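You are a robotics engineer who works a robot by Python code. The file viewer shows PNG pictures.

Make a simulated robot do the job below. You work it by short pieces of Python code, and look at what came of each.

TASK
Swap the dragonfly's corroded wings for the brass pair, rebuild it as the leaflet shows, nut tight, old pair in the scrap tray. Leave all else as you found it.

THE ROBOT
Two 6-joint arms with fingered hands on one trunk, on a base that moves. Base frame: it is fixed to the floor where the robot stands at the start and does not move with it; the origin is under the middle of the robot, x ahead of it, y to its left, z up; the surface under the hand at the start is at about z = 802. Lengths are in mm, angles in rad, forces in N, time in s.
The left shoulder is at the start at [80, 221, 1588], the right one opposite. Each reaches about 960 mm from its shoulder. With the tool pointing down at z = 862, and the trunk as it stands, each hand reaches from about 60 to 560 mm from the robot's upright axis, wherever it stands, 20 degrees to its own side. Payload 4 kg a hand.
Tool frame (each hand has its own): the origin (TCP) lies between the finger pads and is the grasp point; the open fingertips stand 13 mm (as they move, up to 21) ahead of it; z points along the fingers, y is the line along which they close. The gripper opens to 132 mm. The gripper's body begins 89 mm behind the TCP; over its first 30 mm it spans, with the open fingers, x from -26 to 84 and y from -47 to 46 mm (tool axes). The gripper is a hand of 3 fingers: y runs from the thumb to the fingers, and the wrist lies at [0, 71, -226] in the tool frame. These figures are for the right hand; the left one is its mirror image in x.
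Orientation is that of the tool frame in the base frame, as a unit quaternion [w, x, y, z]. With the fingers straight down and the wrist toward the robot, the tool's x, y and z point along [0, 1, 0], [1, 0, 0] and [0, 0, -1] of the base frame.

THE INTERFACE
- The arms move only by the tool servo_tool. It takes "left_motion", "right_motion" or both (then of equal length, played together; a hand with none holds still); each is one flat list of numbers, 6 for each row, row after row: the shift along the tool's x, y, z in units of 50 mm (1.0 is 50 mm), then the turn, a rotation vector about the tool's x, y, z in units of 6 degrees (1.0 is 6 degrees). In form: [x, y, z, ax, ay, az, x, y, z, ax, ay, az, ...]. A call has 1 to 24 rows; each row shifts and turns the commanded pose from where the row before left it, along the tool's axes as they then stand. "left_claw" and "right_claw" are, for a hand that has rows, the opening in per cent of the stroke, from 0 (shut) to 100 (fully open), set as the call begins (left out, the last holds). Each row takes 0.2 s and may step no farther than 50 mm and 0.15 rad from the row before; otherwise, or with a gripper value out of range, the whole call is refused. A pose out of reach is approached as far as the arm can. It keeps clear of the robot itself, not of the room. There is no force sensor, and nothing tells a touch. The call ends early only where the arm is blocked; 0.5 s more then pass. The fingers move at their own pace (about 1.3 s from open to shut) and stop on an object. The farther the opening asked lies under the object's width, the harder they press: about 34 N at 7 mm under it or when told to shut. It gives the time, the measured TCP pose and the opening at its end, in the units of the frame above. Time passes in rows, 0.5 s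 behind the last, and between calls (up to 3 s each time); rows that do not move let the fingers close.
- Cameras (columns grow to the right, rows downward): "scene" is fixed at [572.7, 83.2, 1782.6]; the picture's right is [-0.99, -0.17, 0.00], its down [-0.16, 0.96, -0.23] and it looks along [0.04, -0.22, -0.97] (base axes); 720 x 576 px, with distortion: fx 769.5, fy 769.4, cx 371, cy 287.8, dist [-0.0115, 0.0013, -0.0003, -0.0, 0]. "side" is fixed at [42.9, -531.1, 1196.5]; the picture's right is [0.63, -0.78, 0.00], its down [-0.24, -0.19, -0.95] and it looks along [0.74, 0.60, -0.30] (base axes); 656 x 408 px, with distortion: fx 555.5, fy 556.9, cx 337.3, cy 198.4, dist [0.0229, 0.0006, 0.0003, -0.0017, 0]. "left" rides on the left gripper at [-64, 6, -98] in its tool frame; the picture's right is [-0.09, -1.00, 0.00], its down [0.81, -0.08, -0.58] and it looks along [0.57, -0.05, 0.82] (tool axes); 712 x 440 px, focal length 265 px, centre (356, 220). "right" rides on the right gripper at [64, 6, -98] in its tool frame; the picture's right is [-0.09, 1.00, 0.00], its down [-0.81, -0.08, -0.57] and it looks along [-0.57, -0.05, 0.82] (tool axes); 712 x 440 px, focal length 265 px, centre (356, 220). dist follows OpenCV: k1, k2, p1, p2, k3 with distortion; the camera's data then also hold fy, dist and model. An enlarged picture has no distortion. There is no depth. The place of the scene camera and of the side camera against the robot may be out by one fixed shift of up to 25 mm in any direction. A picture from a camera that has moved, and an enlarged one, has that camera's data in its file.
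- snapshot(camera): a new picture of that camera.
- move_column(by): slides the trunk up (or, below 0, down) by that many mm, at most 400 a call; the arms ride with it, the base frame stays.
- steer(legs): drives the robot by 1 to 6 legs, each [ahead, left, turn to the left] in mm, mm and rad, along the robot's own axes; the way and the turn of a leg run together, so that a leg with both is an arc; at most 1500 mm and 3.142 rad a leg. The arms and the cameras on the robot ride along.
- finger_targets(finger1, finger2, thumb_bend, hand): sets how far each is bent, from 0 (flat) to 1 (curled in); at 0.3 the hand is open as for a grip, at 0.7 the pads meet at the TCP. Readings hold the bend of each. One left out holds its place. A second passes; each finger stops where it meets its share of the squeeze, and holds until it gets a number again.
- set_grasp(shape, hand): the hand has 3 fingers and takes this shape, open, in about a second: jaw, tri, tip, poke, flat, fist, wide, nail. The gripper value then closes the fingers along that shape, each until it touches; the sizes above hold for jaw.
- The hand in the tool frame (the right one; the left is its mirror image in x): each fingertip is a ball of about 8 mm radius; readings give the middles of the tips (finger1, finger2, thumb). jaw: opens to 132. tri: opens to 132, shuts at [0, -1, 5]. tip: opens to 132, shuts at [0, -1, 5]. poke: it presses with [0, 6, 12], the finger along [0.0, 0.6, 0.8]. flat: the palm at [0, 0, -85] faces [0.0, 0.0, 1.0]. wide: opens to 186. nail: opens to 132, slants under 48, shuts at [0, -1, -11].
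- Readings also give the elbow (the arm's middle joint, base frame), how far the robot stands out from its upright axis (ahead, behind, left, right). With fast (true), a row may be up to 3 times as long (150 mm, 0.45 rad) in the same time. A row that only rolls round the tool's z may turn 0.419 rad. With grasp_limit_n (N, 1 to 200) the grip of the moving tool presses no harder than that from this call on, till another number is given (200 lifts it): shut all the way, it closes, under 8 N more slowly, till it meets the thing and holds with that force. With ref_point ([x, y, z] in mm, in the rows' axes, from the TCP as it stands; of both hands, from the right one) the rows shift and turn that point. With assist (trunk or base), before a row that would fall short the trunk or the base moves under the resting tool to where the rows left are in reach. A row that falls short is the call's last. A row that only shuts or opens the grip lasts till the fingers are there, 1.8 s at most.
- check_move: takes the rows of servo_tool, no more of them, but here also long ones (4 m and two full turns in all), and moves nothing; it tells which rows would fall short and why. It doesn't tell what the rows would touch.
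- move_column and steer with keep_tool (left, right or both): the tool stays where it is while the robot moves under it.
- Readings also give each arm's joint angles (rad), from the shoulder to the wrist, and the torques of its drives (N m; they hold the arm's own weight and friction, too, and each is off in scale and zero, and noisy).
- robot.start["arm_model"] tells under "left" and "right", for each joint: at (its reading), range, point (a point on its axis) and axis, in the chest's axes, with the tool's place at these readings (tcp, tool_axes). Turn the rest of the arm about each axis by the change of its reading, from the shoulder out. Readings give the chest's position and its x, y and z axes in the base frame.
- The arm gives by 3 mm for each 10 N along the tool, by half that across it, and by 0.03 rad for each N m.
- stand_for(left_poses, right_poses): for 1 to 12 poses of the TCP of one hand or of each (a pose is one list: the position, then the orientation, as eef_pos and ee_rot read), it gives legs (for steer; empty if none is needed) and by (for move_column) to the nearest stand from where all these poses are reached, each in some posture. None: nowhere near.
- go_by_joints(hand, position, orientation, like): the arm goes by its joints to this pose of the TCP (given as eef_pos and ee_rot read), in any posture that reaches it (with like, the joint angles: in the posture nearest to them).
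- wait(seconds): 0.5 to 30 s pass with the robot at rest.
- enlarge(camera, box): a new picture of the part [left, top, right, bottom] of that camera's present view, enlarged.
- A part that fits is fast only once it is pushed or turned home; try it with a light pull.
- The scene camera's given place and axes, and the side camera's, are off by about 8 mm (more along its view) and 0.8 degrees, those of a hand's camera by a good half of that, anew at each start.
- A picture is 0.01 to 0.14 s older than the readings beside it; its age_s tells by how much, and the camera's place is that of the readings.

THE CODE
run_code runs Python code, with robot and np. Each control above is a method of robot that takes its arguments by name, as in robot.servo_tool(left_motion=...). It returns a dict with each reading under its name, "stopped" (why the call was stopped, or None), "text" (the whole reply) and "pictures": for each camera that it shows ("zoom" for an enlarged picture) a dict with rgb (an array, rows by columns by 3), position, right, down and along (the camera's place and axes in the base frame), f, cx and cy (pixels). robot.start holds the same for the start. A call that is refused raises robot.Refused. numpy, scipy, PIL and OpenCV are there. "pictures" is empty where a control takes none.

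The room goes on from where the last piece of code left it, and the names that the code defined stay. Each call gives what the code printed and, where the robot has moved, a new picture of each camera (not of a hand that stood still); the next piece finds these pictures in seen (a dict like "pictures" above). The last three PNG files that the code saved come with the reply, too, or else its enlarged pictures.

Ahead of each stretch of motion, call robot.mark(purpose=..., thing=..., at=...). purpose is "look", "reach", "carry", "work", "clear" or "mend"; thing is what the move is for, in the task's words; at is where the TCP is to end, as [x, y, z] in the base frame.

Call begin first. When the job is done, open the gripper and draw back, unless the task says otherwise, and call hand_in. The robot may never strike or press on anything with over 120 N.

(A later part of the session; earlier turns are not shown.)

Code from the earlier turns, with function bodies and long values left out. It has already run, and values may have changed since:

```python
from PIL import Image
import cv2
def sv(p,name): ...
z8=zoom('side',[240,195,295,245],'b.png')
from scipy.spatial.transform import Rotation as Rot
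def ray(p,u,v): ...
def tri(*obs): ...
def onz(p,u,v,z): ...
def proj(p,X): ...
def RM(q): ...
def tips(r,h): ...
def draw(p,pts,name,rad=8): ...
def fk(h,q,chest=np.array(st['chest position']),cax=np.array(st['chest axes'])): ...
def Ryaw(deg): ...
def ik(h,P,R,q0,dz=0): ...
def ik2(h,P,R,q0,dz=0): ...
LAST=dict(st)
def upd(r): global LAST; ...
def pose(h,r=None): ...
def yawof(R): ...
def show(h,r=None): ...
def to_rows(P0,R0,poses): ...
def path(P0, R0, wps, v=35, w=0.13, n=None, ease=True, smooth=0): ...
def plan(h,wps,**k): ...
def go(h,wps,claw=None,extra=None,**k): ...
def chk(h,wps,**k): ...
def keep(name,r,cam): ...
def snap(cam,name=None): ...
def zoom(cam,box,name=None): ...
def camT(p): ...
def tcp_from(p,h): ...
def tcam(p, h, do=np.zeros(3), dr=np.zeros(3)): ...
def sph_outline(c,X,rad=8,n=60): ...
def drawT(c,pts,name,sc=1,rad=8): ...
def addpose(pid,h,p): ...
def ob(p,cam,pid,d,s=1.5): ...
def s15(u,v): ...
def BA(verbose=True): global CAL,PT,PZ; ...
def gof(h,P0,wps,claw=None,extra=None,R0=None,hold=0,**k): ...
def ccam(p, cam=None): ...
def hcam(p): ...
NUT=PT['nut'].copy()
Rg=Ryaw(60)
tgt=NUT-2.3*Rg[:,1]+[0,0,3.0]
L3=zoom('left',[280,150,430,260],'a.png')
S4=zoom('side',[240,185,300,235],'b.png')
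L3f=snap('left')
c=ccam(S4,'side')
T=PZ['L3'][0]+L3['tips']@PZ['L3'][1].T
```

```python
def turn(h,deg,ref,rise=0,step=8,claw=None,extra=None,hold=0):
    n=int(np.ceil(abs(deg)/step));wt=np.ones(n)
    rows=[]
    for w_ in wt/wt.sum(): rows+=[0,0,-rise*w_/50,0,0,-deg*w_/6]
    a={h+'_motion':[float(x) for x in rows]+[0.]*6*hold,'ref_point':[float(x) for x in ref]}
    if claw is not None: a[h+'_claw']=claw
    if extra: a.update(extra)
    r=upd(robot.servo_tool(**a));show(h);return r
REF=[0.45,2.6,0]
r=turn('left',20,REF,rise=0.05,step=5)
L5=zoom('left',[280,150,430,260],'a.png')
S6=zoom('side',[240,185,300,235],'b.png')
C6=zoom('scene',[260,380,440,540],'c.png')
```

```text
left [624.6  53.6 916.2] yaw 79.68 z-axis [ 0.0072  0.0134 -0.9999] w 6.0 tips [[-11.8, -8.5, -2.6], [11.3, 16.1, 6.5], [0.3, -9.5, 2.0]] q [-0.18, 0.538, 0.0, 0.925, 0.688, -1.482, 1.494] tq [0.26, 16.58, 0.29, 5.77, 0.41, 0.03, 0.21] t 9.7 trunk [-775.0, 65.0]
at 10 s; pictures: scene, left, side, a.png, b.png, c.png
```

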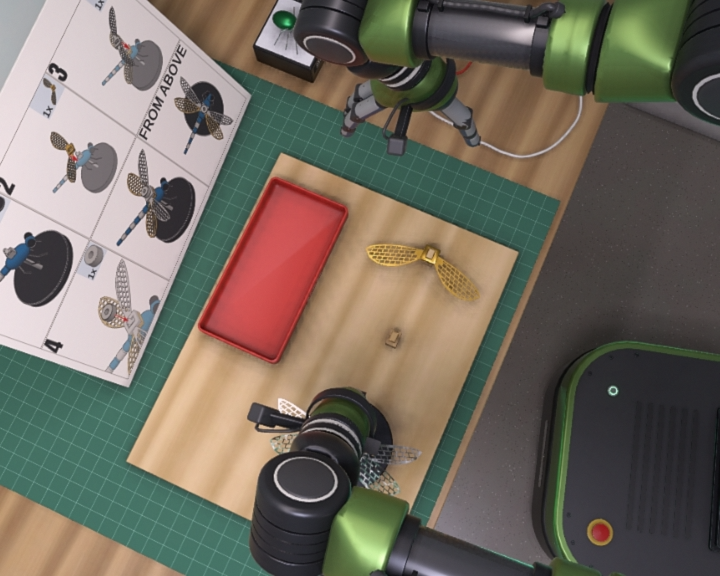

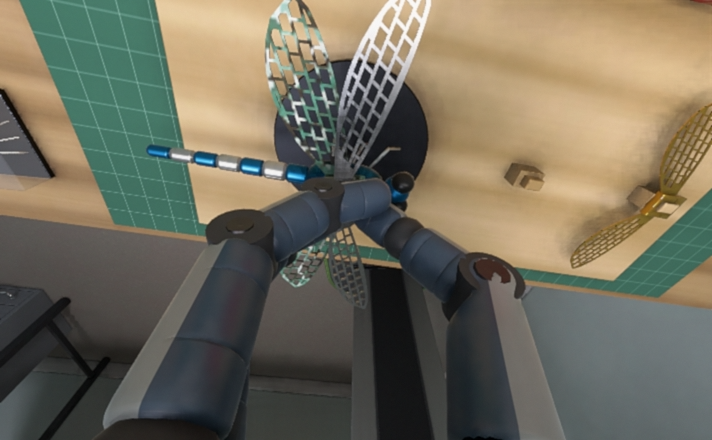

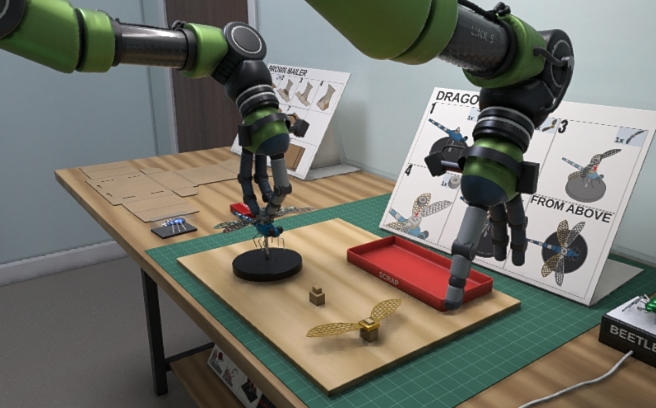

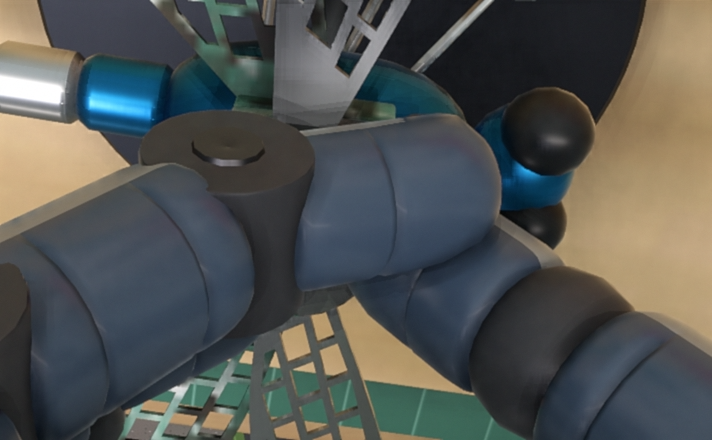

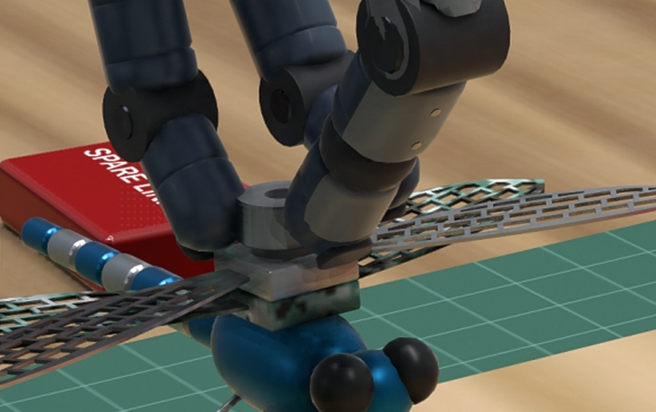

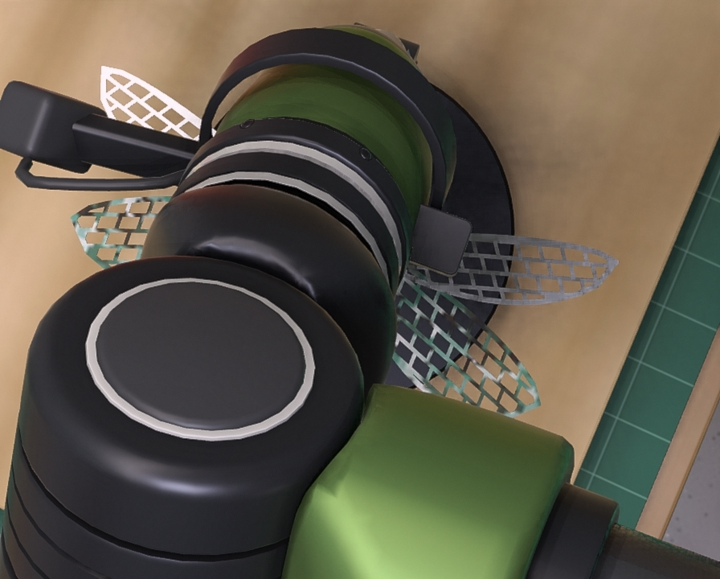

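```python
robot.mark(purpose='mend',thing='nut',at=tgt.round(1).tolist())
r=upd(robot.servo_tool(left_motion=[0.]*6,left_claw=20));show('left')
L6=zoom('left',[280,150,430,260],'a.png')
S7=zoom('side',[240,185,300,235],'b.png')
C7=zoom('scene',[260,380,440,540],'c.png')
```

```text
left [623.1  53.4 915. ] yaw 80.02 z-axis [ 0.0043  0.0036 -1.    ] w 27.5 tips [[-12.0, 22.4, 4.6], [12.1, 20.9, 5.3], [-0.2, -23.5, 4.1]] q [-0.175, 0.532, 0.0, 0.927, 0.698, -1.478, 1.494] tq [-0.06, 19.74, 0.61, 7.47, 0.44, -0.09, -0.02] t 11.3 trunk [-775.0, 65.0]
at 11 s; pictures: scene, left, side, a.png, b.png, c.png
```

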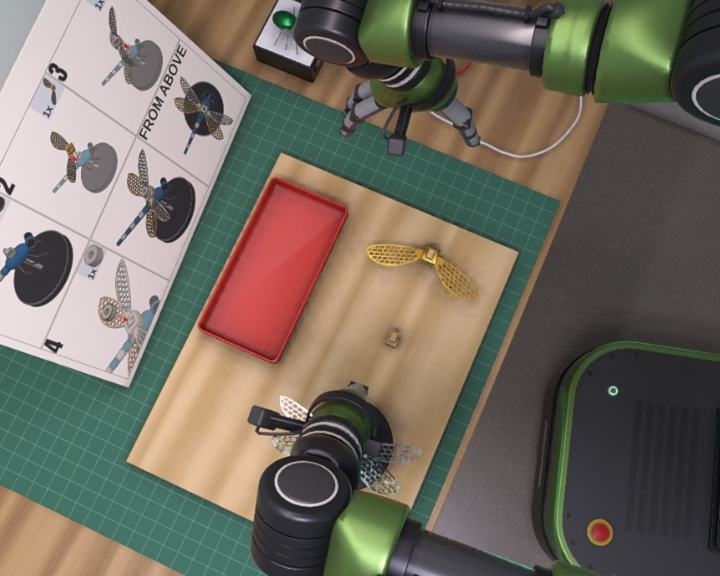

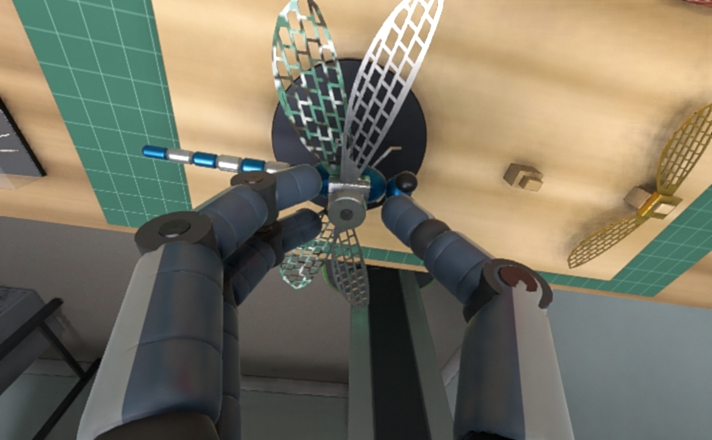

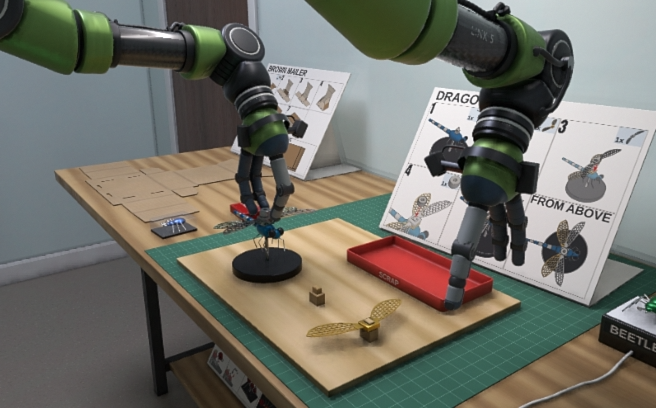

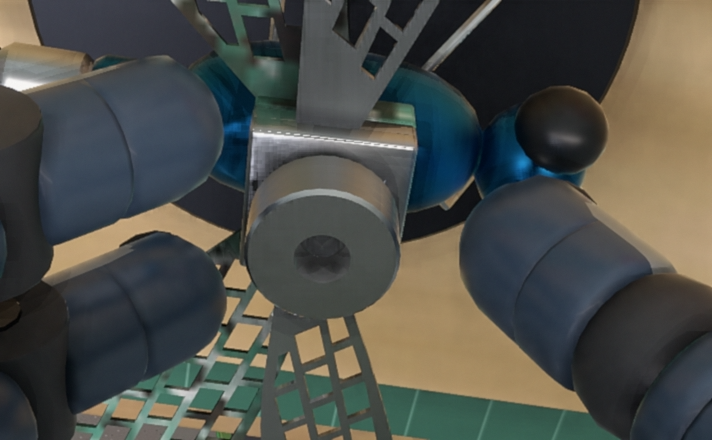

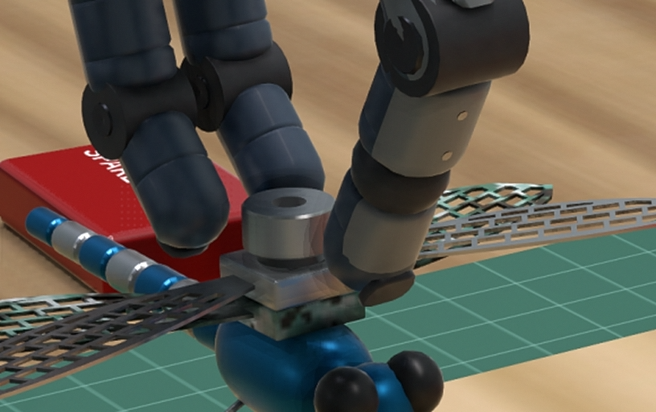

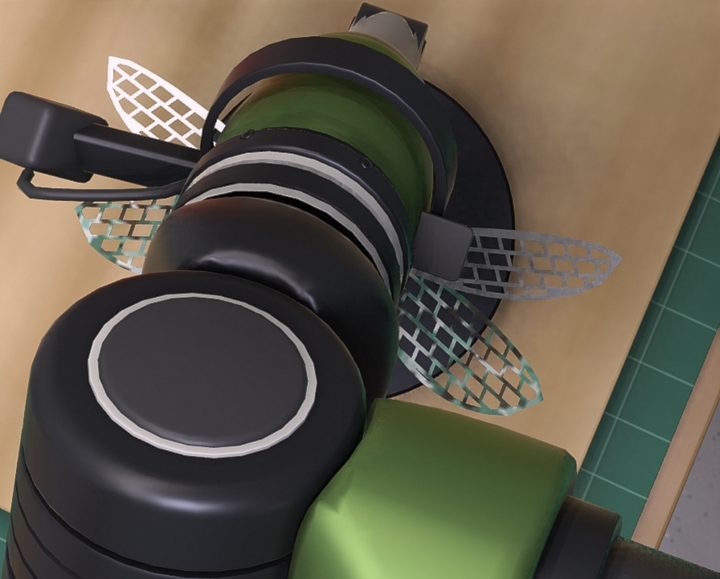

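```python
def circ_pts(c,C,r,n=72):
    t=np.linspace(0,2*np.pi,n);return np.array([proj(c,np.array(C)+[r*np.cos(a),r*np.sin(a),0]) for a in t])
def overlay(c,curves,name,sc=1.5,cols=None):
    im=cv2.resize(c['rgb'],None,fx=sc,fy=sc,interpolation=cv2.INTER_CUBIC)
    for i,cv in enumerate(curves): cv2.polylines(im,[(((np.array(cv)+.5)*sc-.5)*16).astype(np.int32)],False,(255,255,0) if cols is None else cols[i],1,cv2.LINE_AA,4)
    Image.fromarray(im).save(name)
def onzz(p,u,v,z):
    o,d=ray(p,u,v);return o+d*(z-o[2])/d[2]
c=hcam(L6)
for z in(1.5,2,2.5): print(onzz(c,323,258,z).round(2))
print('side',onzz(ccam(S7,'side'),289,201,912.9),onzz(ccam(z8,'side'),311,121,912.9))
n_t=onzz(c,323,258,2.0)
d=np.array([n_t[0]-0.2,n_t[1]-2.4,0]);print(d)
robot.mark(purpose='work',thing='nut',at=tgt.round(1).tolist())
r=upd(robot.servo_tool(left_motion=[d[0]/50,d[1]/50,0,0,0,0]+[0.]*6*3,left_claw=6));show('left');print(LAST['left_bend'])
L7=zoom('left',[280,150,430,260],'a.png')
S8=zoom('side',[240,185,300,235],'b.png')
```

```text
[1.34 2.12 1.5 ]
[1.68 2.11 2.  ]
[2.01 2.1  2.5 ]
side [623.53480226  57.26507389 912.9       ] [622.55635027  55.91642437 912.9       ]
[ 1.47512801 -0.29014023  0.        ]
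left [621.4  54.3 913.7] yaw 79.90 z-axis [ 0.0069  0.0094 -0.9999] w 13.8 tips [[-11.9, 12.4, 5.4], [11.4, 13.5, 5.8], [0.2, -12.9, 1.6]] q [-0.178, 0.525, 0.0, 0.939, 0.691, -1.48, 1.499] tq [-1.1, 19.86, -0.36, 7.66, 1.1, -0.18, 0.08] t 12.8 trunk [-775.0, 65.0]
[0.67, 0.67, 0.66]
at 13 s; pictures: scene, left, side, a.png, b.png
```

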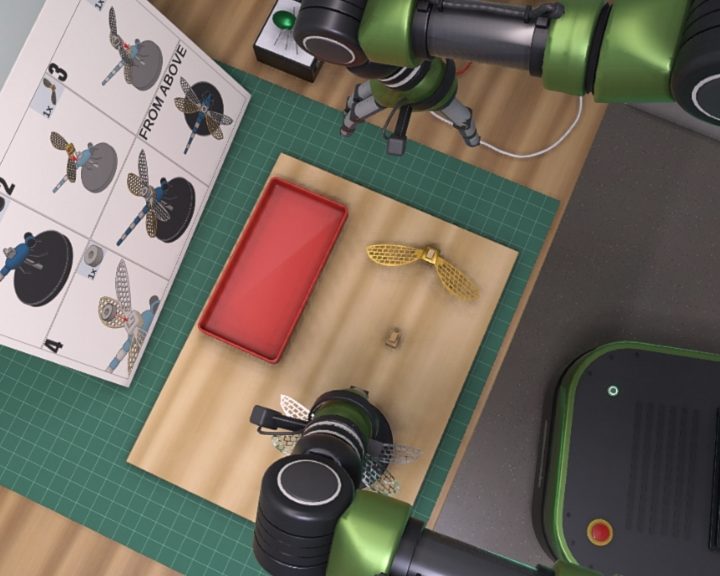

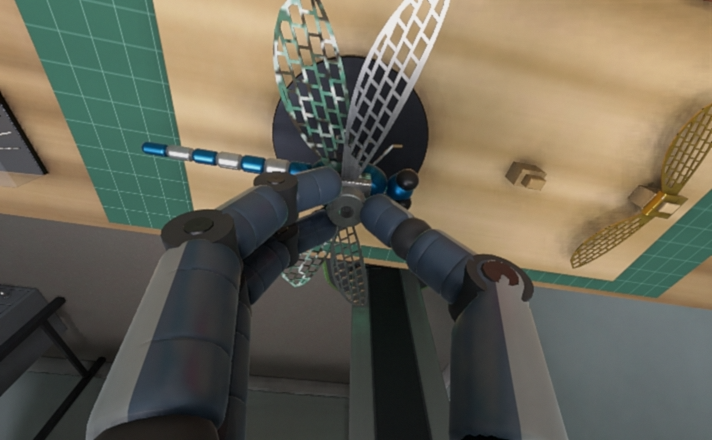

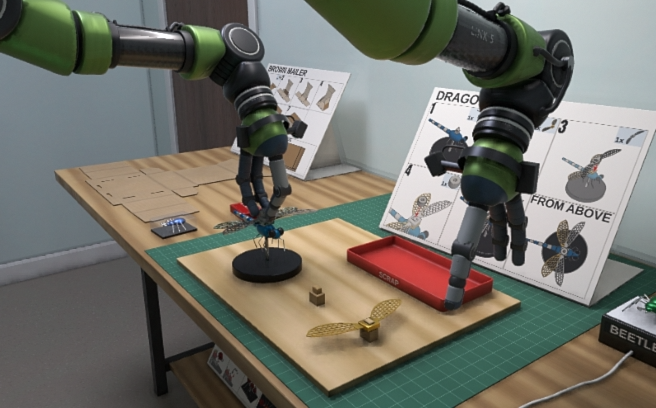

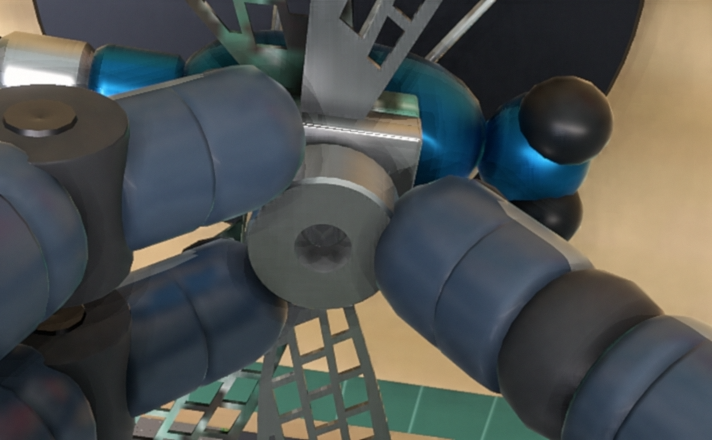

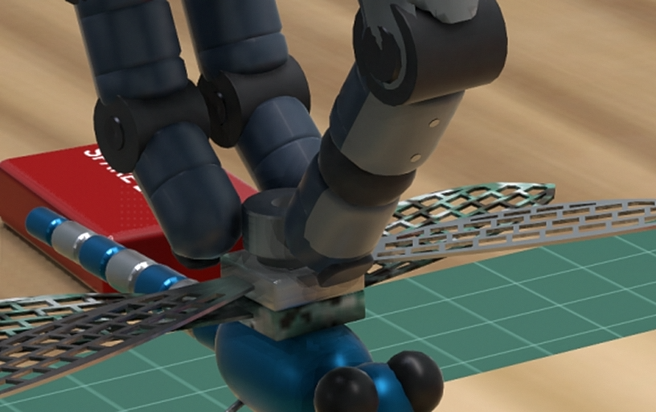

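```python
REF=[0.2,2.4,0]
r=turn('left',30,REF,rise=0.0,step=6)
L8=zoom('left',[280,150,430,260],'a.png')
S9=zoom('side',[240,185,300,235],'b.png')
C9=zoom('scene',[260,380,440,540],'c.png')
```

```text
left [622.7  53.3 916.5] yaw 109.92 z-axis [ 0.0068  0.0073 -1.    ] w 10.3 tips [[-12.4, -1.4, -1.0], [11.7, 17.9, 7.3], [-0.3, -10.1, 1.8]] q [-0.197, 0.407, 0.0, 1.131, 0.621, -1.199, 1.979] tq [-0.95, 15.38, 0.12, 6.85, 1.12, -0.26, 0.45] t 14.5 trunk [-775.0, 65.0]
at 14 s; pictures: scene, left, side, a.png, b.png, c.png
```

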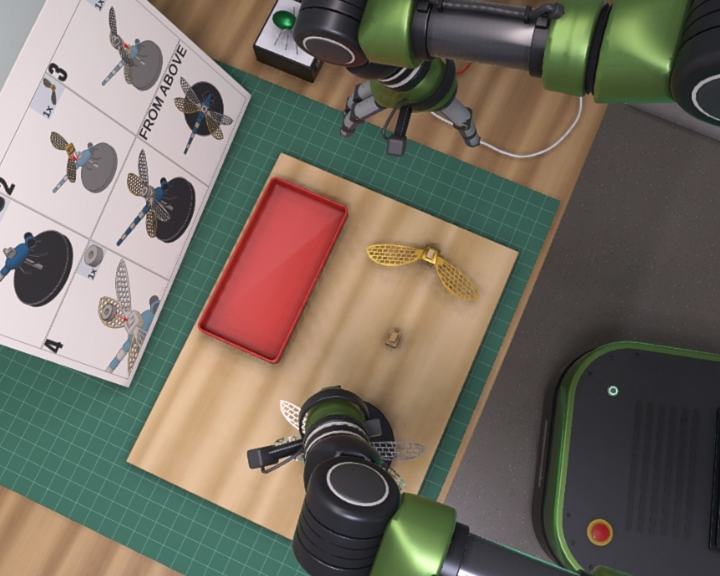

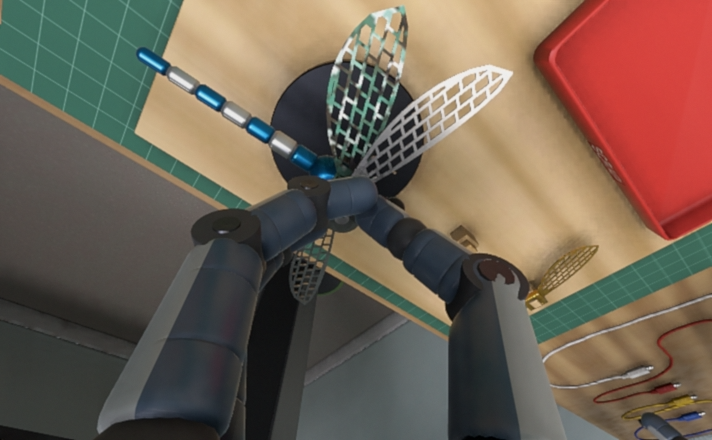

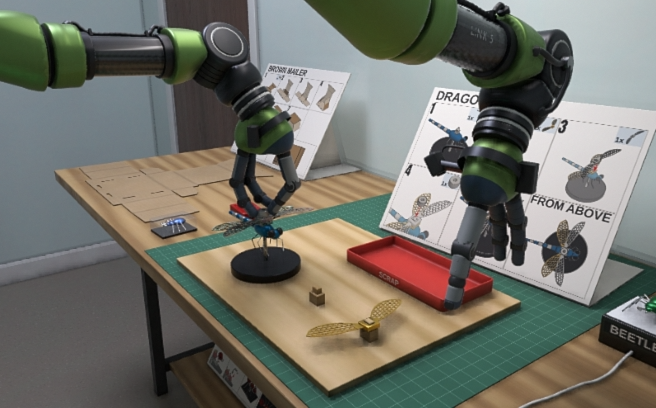

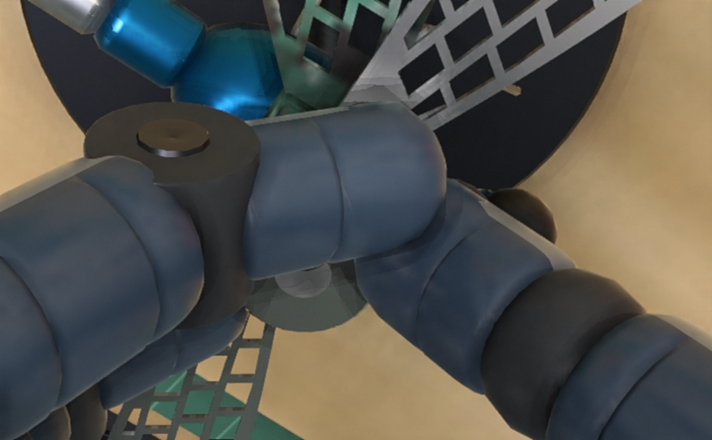

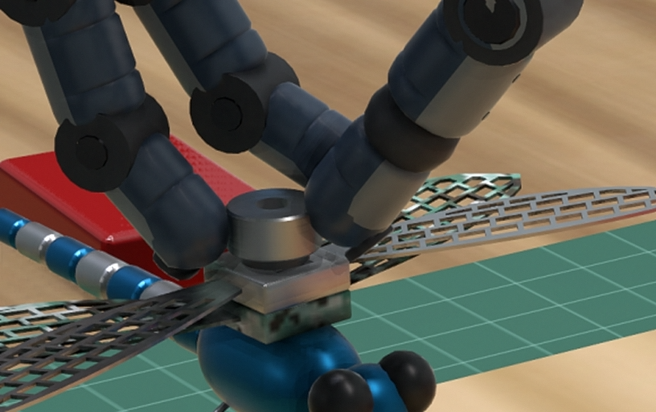

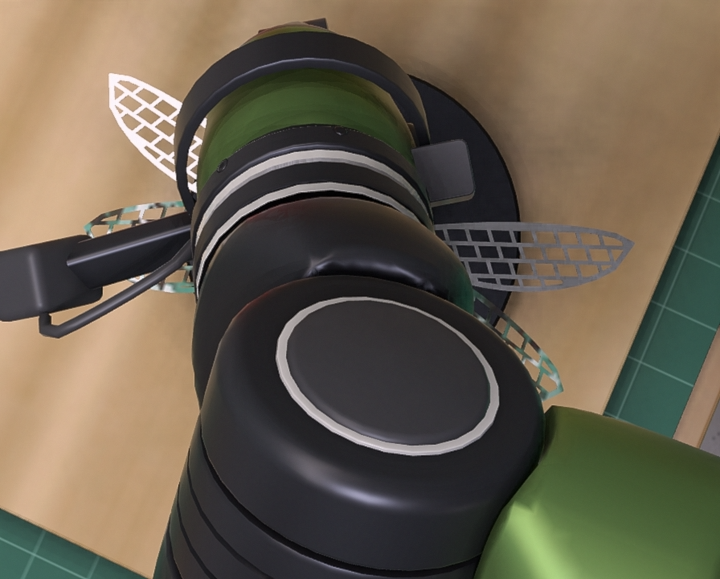

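```python
robot.mark(purpose='mend',thing='nut',at=tgt.round(1).tolist())
r=upd(robot.servo_tool(left_motion=[0.]*6,left_claw=20));show('left')
L9=zoom('left',[280,150,430,260],'a.png')
S10=zoom('side',[250,195,290,228],'b.png')
C10=zoom('scene',[260,380,440,540],'c.png')
```

```text
left [623.2  54.2 915.1] yaw 110.17 z-axis [ 0.0052  0.005  -1.    ] w 26.8 tips [[-12.2, 22.3, 4.7], [12.8, 21.2, 5.5], [0.4, -22.0, 4.4]] q [-0.194, 0.403, 0.0, 1.131, 0.627, -1.196, 1.979] tq [0.83, 18.3, 0.29, 7.51, 0.41, 0.14, -0.09] t 16.1 trunk [-775.0, 65.0]
at 16 s; pictures: scene, left, side, a.png, b.png, c.png
```

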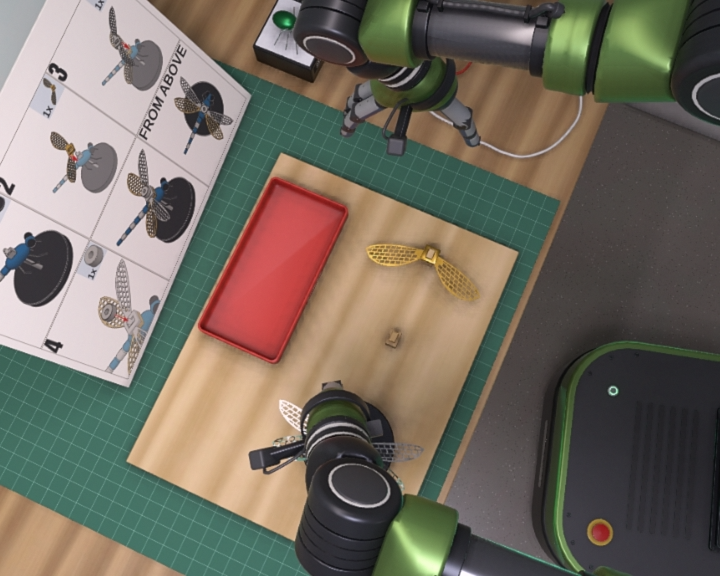

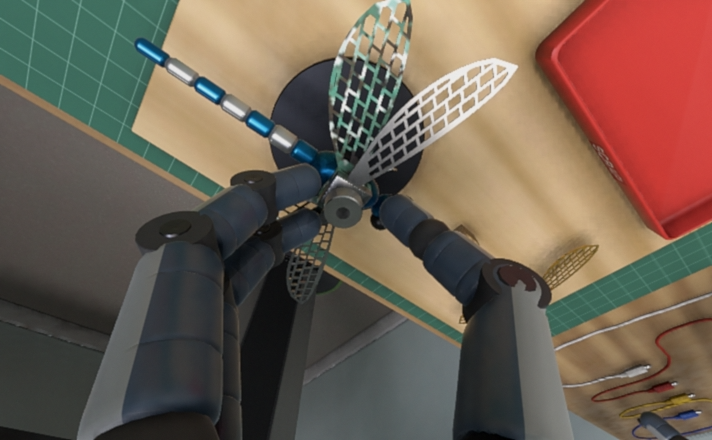

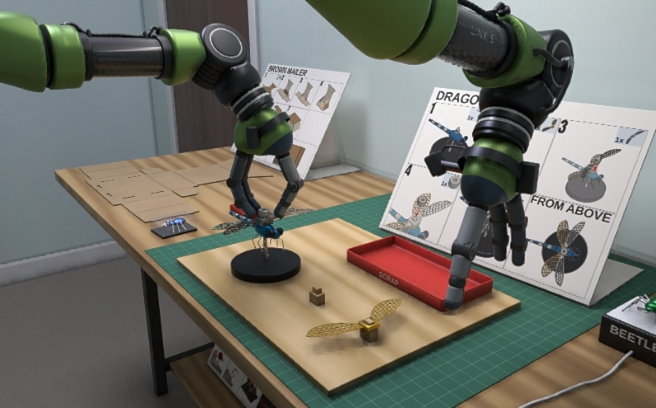

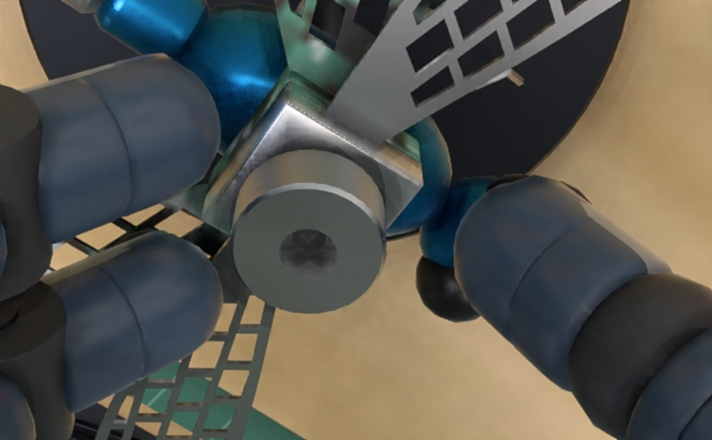

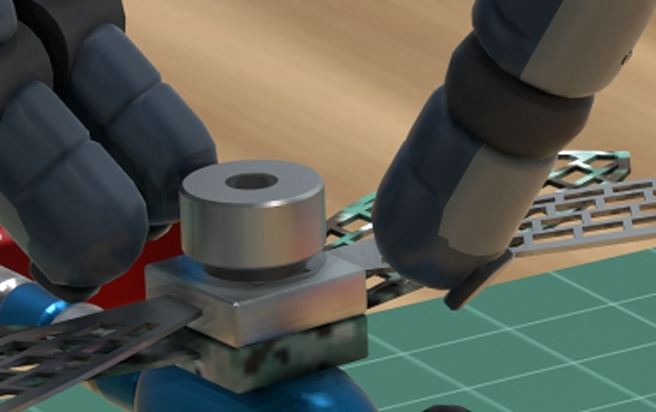

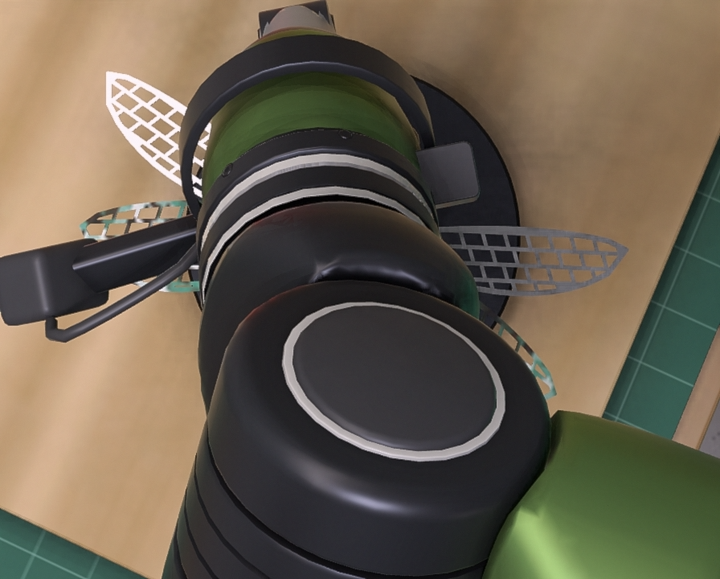

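```python
def warp_to(src,dst):
    s=dst['f']/src['f'];M=np.array([[s,0,dst['cx']-s*src['cx']],[0,s,dst['cy']-s*src['cy']]])
    return cv2.warpAffine(src['rgb'],M,(dst['rgb'].shape[1],dst['rgb'].shape[0]),flags=cv2.INTER_CUBIC)
def crop_grid(im,box,sc,step=10):
    x0,y0,x1,y1=box;c=cv2.resize(im[y0:y1,x0:x1],None,fx=sc,fy=sc,interpolation=cv2.INTER_CUBIC).copy()
    for x in range((x0//step+1)*step,x1,step):
        X=int((x-x0+.5)*sc);cv2.line(c,(X,0),(X,10 if x%50 else 22),(255,255,0),1)
        if x%50==0: cv2.putText(c,str(x),(X+2,32),0,.45,(255,255,0),1)
    for y in range((y0//step+1)*step,y1,step):
        Y=int((y-y0+.5)*sc);cv2.line(c,(0,Y),(10 if y%50 else 22,Y),(255,255,0),1)
        if y%50==0: cv2.putText(c,str(y),(24,Y+4),0,.45,(255,255,0),1)
    return c
a=crop_grid(warp_to(z8,S10),(130,140,410,410),2.5);b=crop_grid(S10['rgb'],(130,140,410,410),2.5)
Image.fromarray(np.hstack([a,b])).save('a.png')
```

```text
at 16 s; pictures: a.png
```

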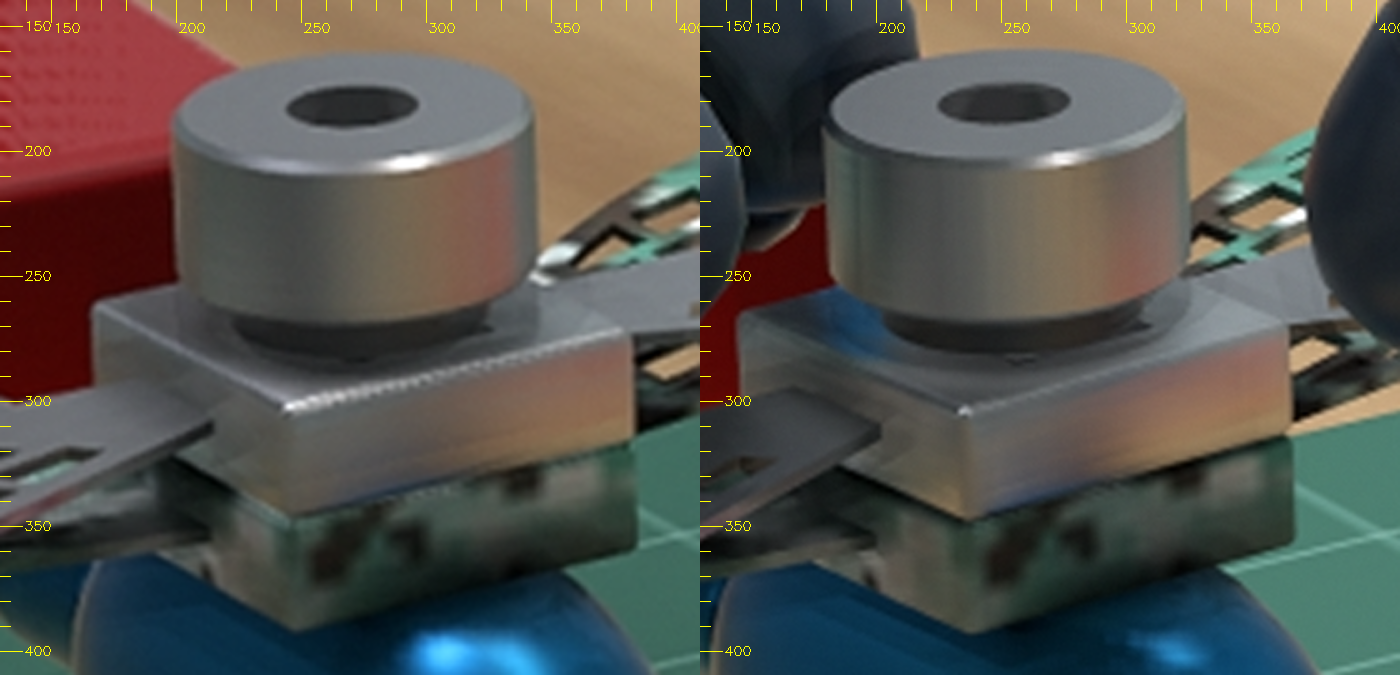

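```python
BEL={}
def Rx(deg): return Rot.from_rotvec([np.radians(deg),0,0]).as_matrix()
G=np.array([0,2.4,4.3]);TILT=-5
def npose(A,yaw,tilt=None,g=None):
    R=Ryaw(yaw)@Rx(TILT if tilt is None else tilt);return np.array(A,float)-R@(G if g is None else g),R
def run(h,poses,claw=None,pre=0,post=0,extra=None,check=False,quiet=False):
    rows=[0.]*6*pre+to_rows(*BEL[h],poses)+[0.]*6*post
    if check:
        t=robot.check_move(**{h+'_motion':rows})['text'];print(t.split('\n')[0]);return 'would fall short' not in t
    a={h+'_motion':rows}
    if claw is not None: a[h+'_claw']=claw
    if extra: a.update(extra)
    r=upd(robot.servo_tool(**a));BEL[h]=poses[-1] if poses else BEL[h]
    if not quiet: show(h);print('   belief',BEL[h][0].round(1),'err',(pose(h)[0]-BEL[h][0]).round(1))
    return r
def prof(n):
    wt=np.ones(n)
    if n>=5: wt[0]=wt[-1]=.5
    return np.cumsum(wt)/wt.sum()
def swing(A0,A1,y0,y1,lift=0,t0=None,t1=None,step=8.2):
    n=int(np.ceil(abs(y1-y0)/step))+1;t0=TILT if t0 is None else t0;t1=TILT if t1 is None else t1
    A0=np.array(A0,float);A1=np.array(A1,float)
    return [npose(A0+(A1-A0)*s+[0,0,lift*min(1,4*s,4*(1-s))],y0+(y1-y0)*s,t0+(t1-t0)*s) for s in prof(n)]
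BEL['left']=(np.array([623.0,53.9,915.2]),pose('left')[1])
nt=onzz(hcam(L9),308,250,1.9);print('nut in tool',nt)
A=BEL['left'][0]+BEL['left'][1]@nt;print(A, onzz(ccam(S10,'side'),252,181,913.3))
A0=BEL['left'][0]+BEL['left'][1]@G
A[2]=911.3
ps=swing(A0,A,110.2,30,lift=2,t0=0)
if run('left',ps,check=True):
    robot.mark(purpose='reach',thing='nut',at=ps[-1][0].round(1).tolist())
    r=run('left',ps)
    L10=zoom('left',[280,150,430,260],'a.png')
    S11=zoom('side',[240,185,300,235],'b.png')
```

```text
nut in tool [0.67340789 3.91280826 1.9       ]
[621.02868446  57.35016557 913.30690221] [621.01588939  57.57425177 913.3       ]
every row is in reach
left [618.4  55.4 914.9] yaw 29.85 z-axis [ 0.0741  0.0402 -0.9964] w 26.4 tips [[-11.8, 21.2, 4.7], [12.8, 21.2, 5.5], [0.4, -22.0, 4.4]] q [-0.236, 0.693, 0.0, 0.663, 0.419, -1.803, 0.759] tq [0.0, 22.25, 0.32, 6.17, 0.25, -0.43, -0.08] t 19.0 trunk [-775.0, 65.0]
   belief [618.6  56.  915.4] err [-0.2 -0.6 -0.5]
at 19 s; pictures: scene, left, side, a.png, b.png
```

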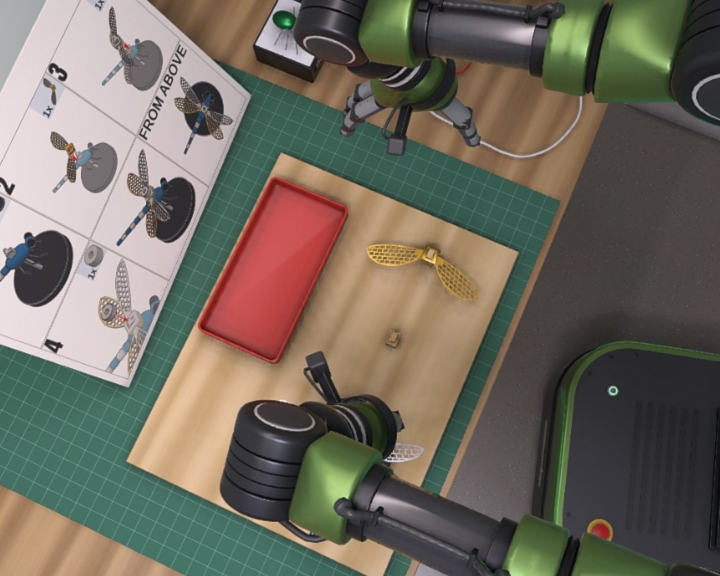

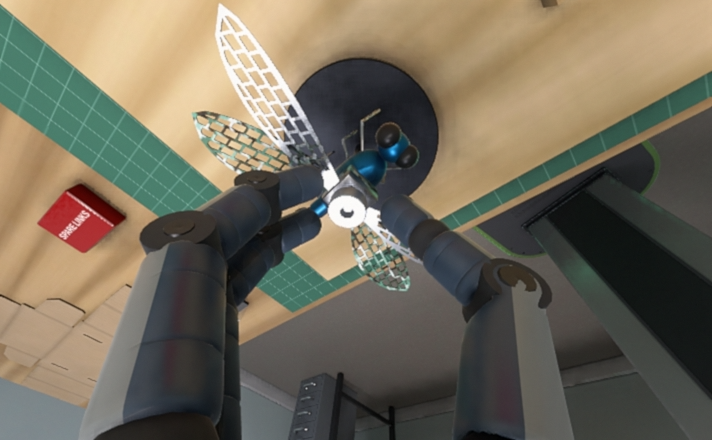

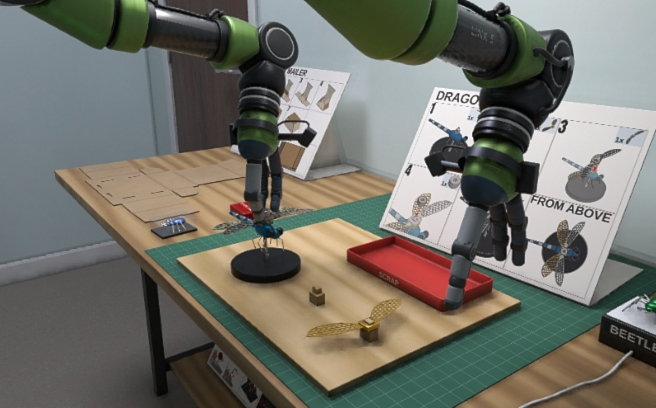

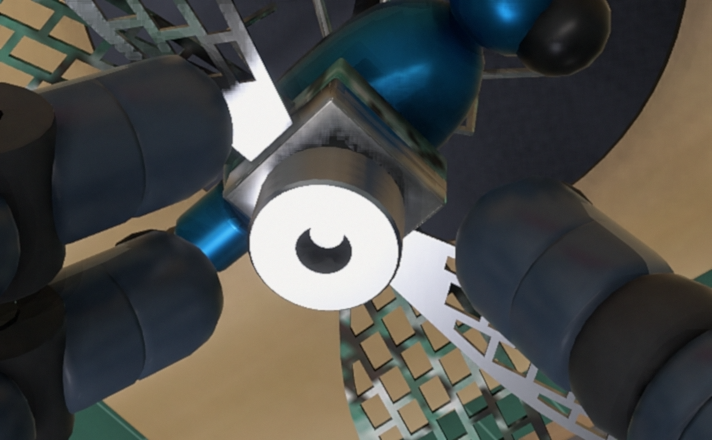

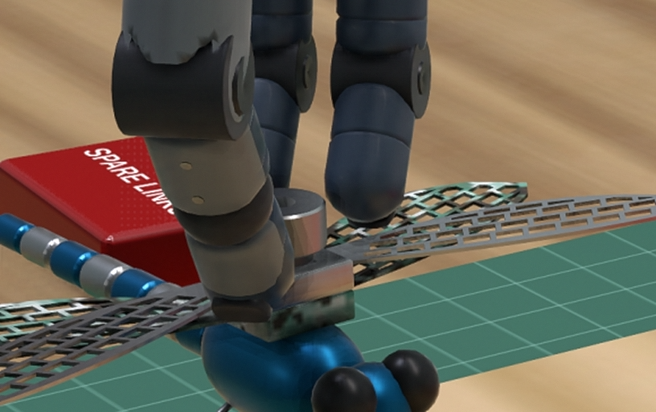

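```python
print(onzz(hcam(L10),324,249,2.0))
robot.mark(purpose='work',thing='nut',at=BEL['left'][0].round(1).tolist())
r=upd(robot.finger_targets(finger1=0.68,finger2=0.68,thumb_bend=0.68,hand='left'));show('left');print(LAST['left_bend'])
L11=zoom('left',[280,150,430,260],'a.png')
S12=zoom('side',[240,185,300,235],'b.png')
```

```text
[0.42959919 2.09226629 2.        ]
left [618.   55.6 914.5] yaw 29.94 z-axis [ 0.0723  0.0413 -0.9965] w 12.4 tips [[-11.8, 12.3, 5.2], [11.7, 10.8, 4.8], [0.2, -12.8, 3.7]] q [-0.234, 0.695, 0.0, 0.66, 0.419, -1.803, 0.757] tq [0.45, 23.45, -0.19, 6.83, 0.24, 0.17, -0.1] t 20.4 trunk [-775.0, 65.0]
[0.68, 0.68, 0.67]
at 20 s; pictures: scene, left, side, a.png, b.png
```

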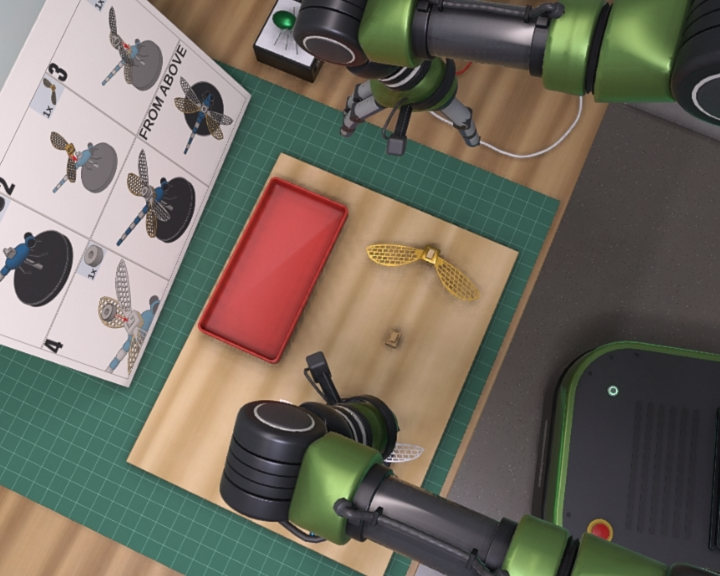

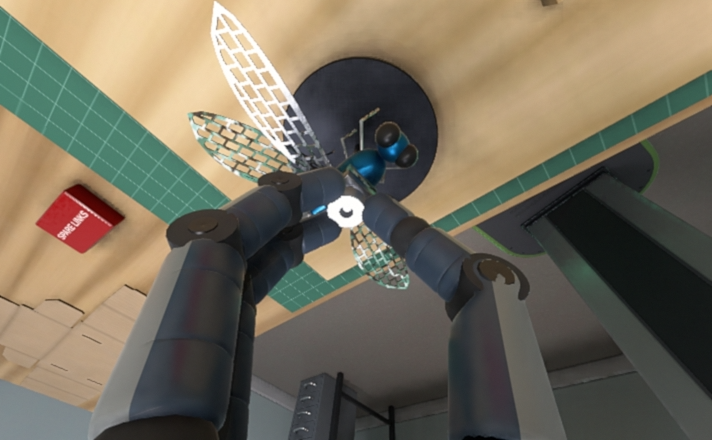

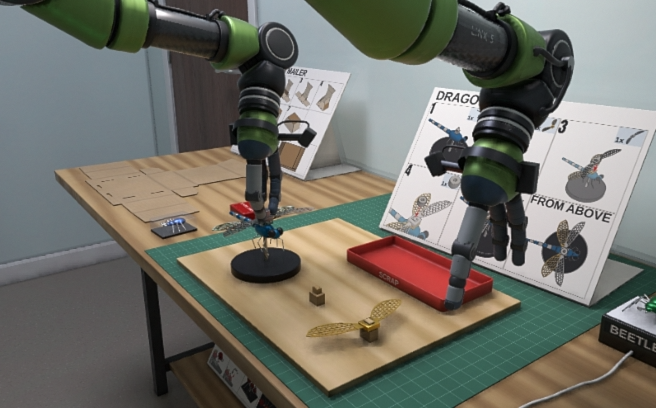

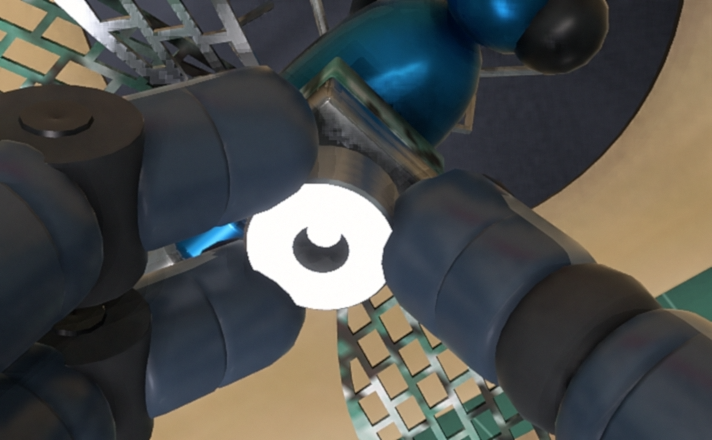

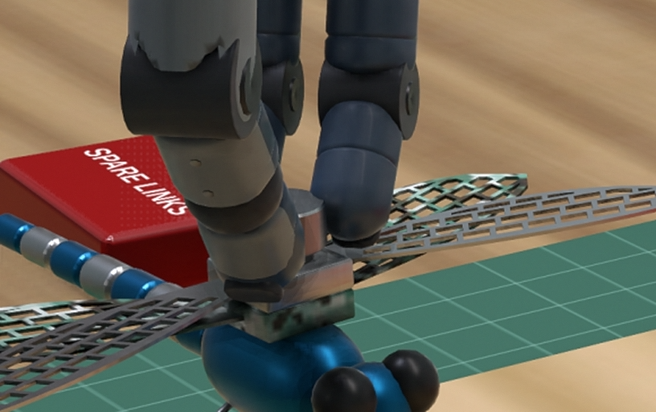

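```python
A1=A+[0,0,1.5]
ps=swing(A,A1,30,150)
ps=[(P+[0,0,0.4*(1-(i+1)/len(ps))],R) for i,(P,R) in enumerate(ps)]
if run('left',ps,check=True):
    robot.mark(purpose='work',thing='nut',at=ps[-1][0].round(1).tolist())
    r=run('left',ps)
    L12=zoom('left',[280,150,430,260],'a.png')
    S13=zoom('side',[250,195,290,228],'b.png')
    C13=zoom('scene',[260,380,440,540],'c.png')
```

```text
every row is in reach
left [623.1  56.7 917.1] yaw 149.80 z-axis [-0.076   0.0439 -0.9961] w 13.4 tips [[-11.8, 12.3, 5.2], [11.7, 10.8, 4.8], [0.3, -13.3, 3.6]] q [-0.274, 0.372, 0.0, 1.199, 0.173, -0.977, 2.836] tq [-1.36, 19.12, 0.07, 9.26, 0.47, 0.92, 0.1] t 24.1 trunk [-775.0, 65.0]
   belief [623.4  56.  916.9] err [-0.3  0.7  0.2]
at 24 s; pictures: scene, left, side, a.png, b.png, c.png
```

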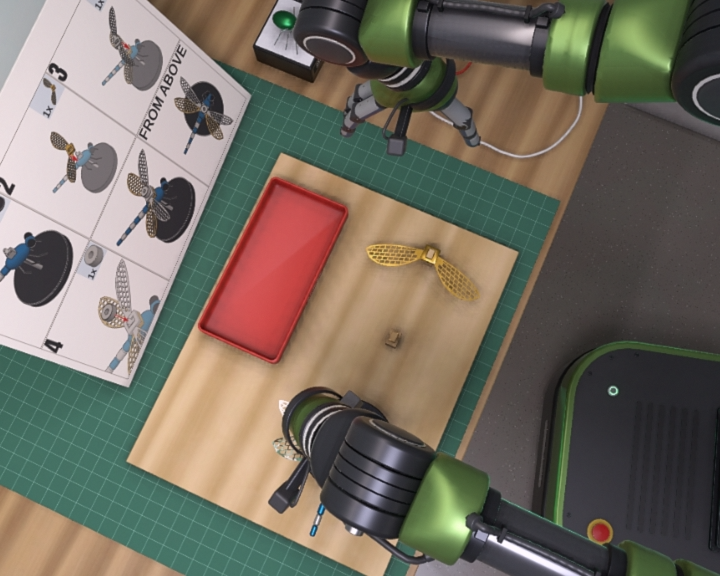

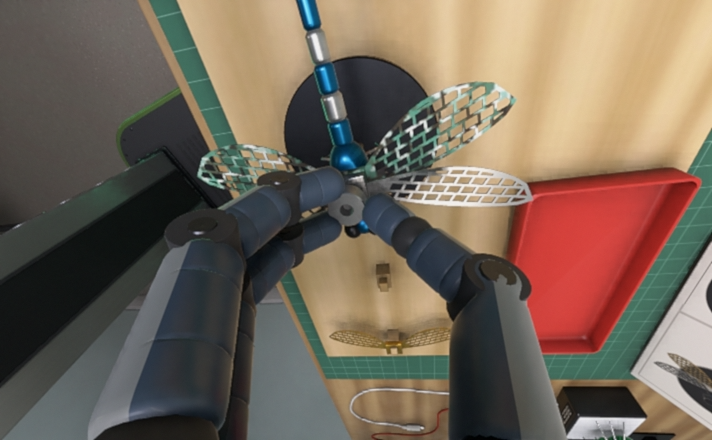

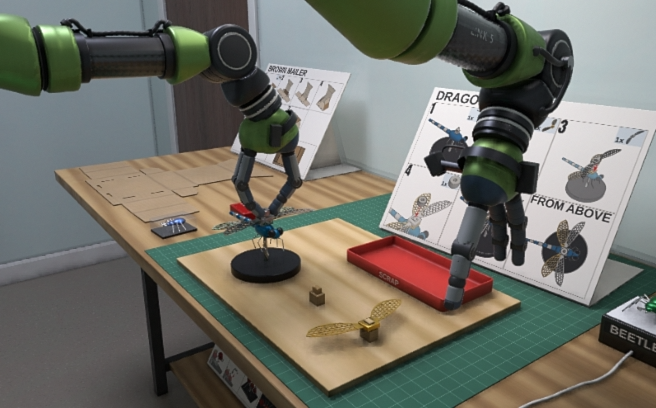

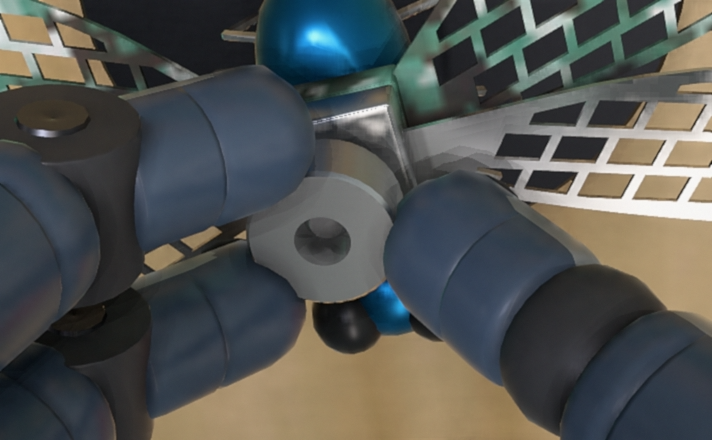

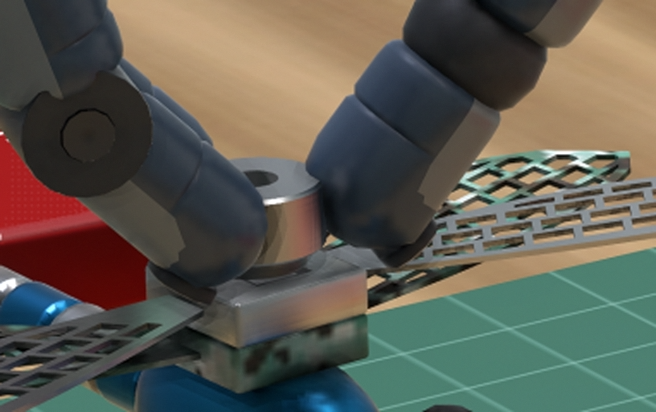

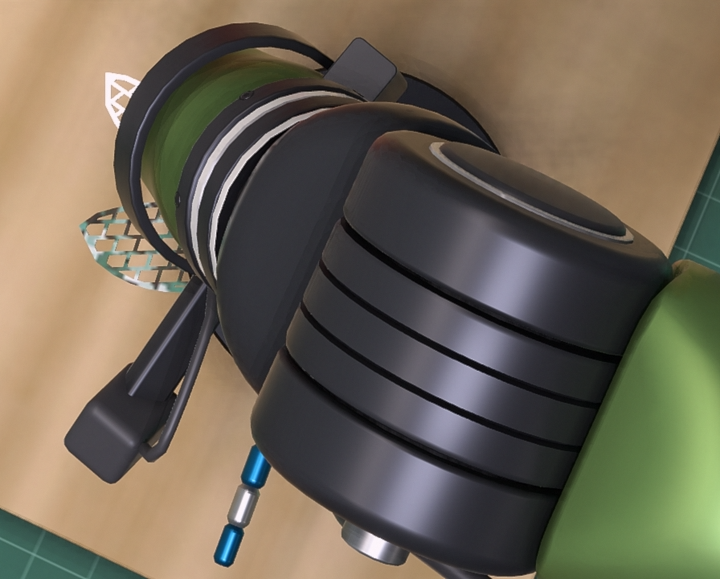

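```python
a=crop_grid(S10['rgb'],(200,140,380,330),4);b=crop_grid(S13['rgb'],(200,140,380,330),4)
Image.fromarray(np.hstack([a,b])).save('a.png')
print(onzz(hcam(L12),322,241,3.0))
Lz=zoom('left',[322,188,372,232],'b.png')
```

```text
[0.00332335 2.37894577 3.        ]
at 24 s; pictures: a.png, b.png
```

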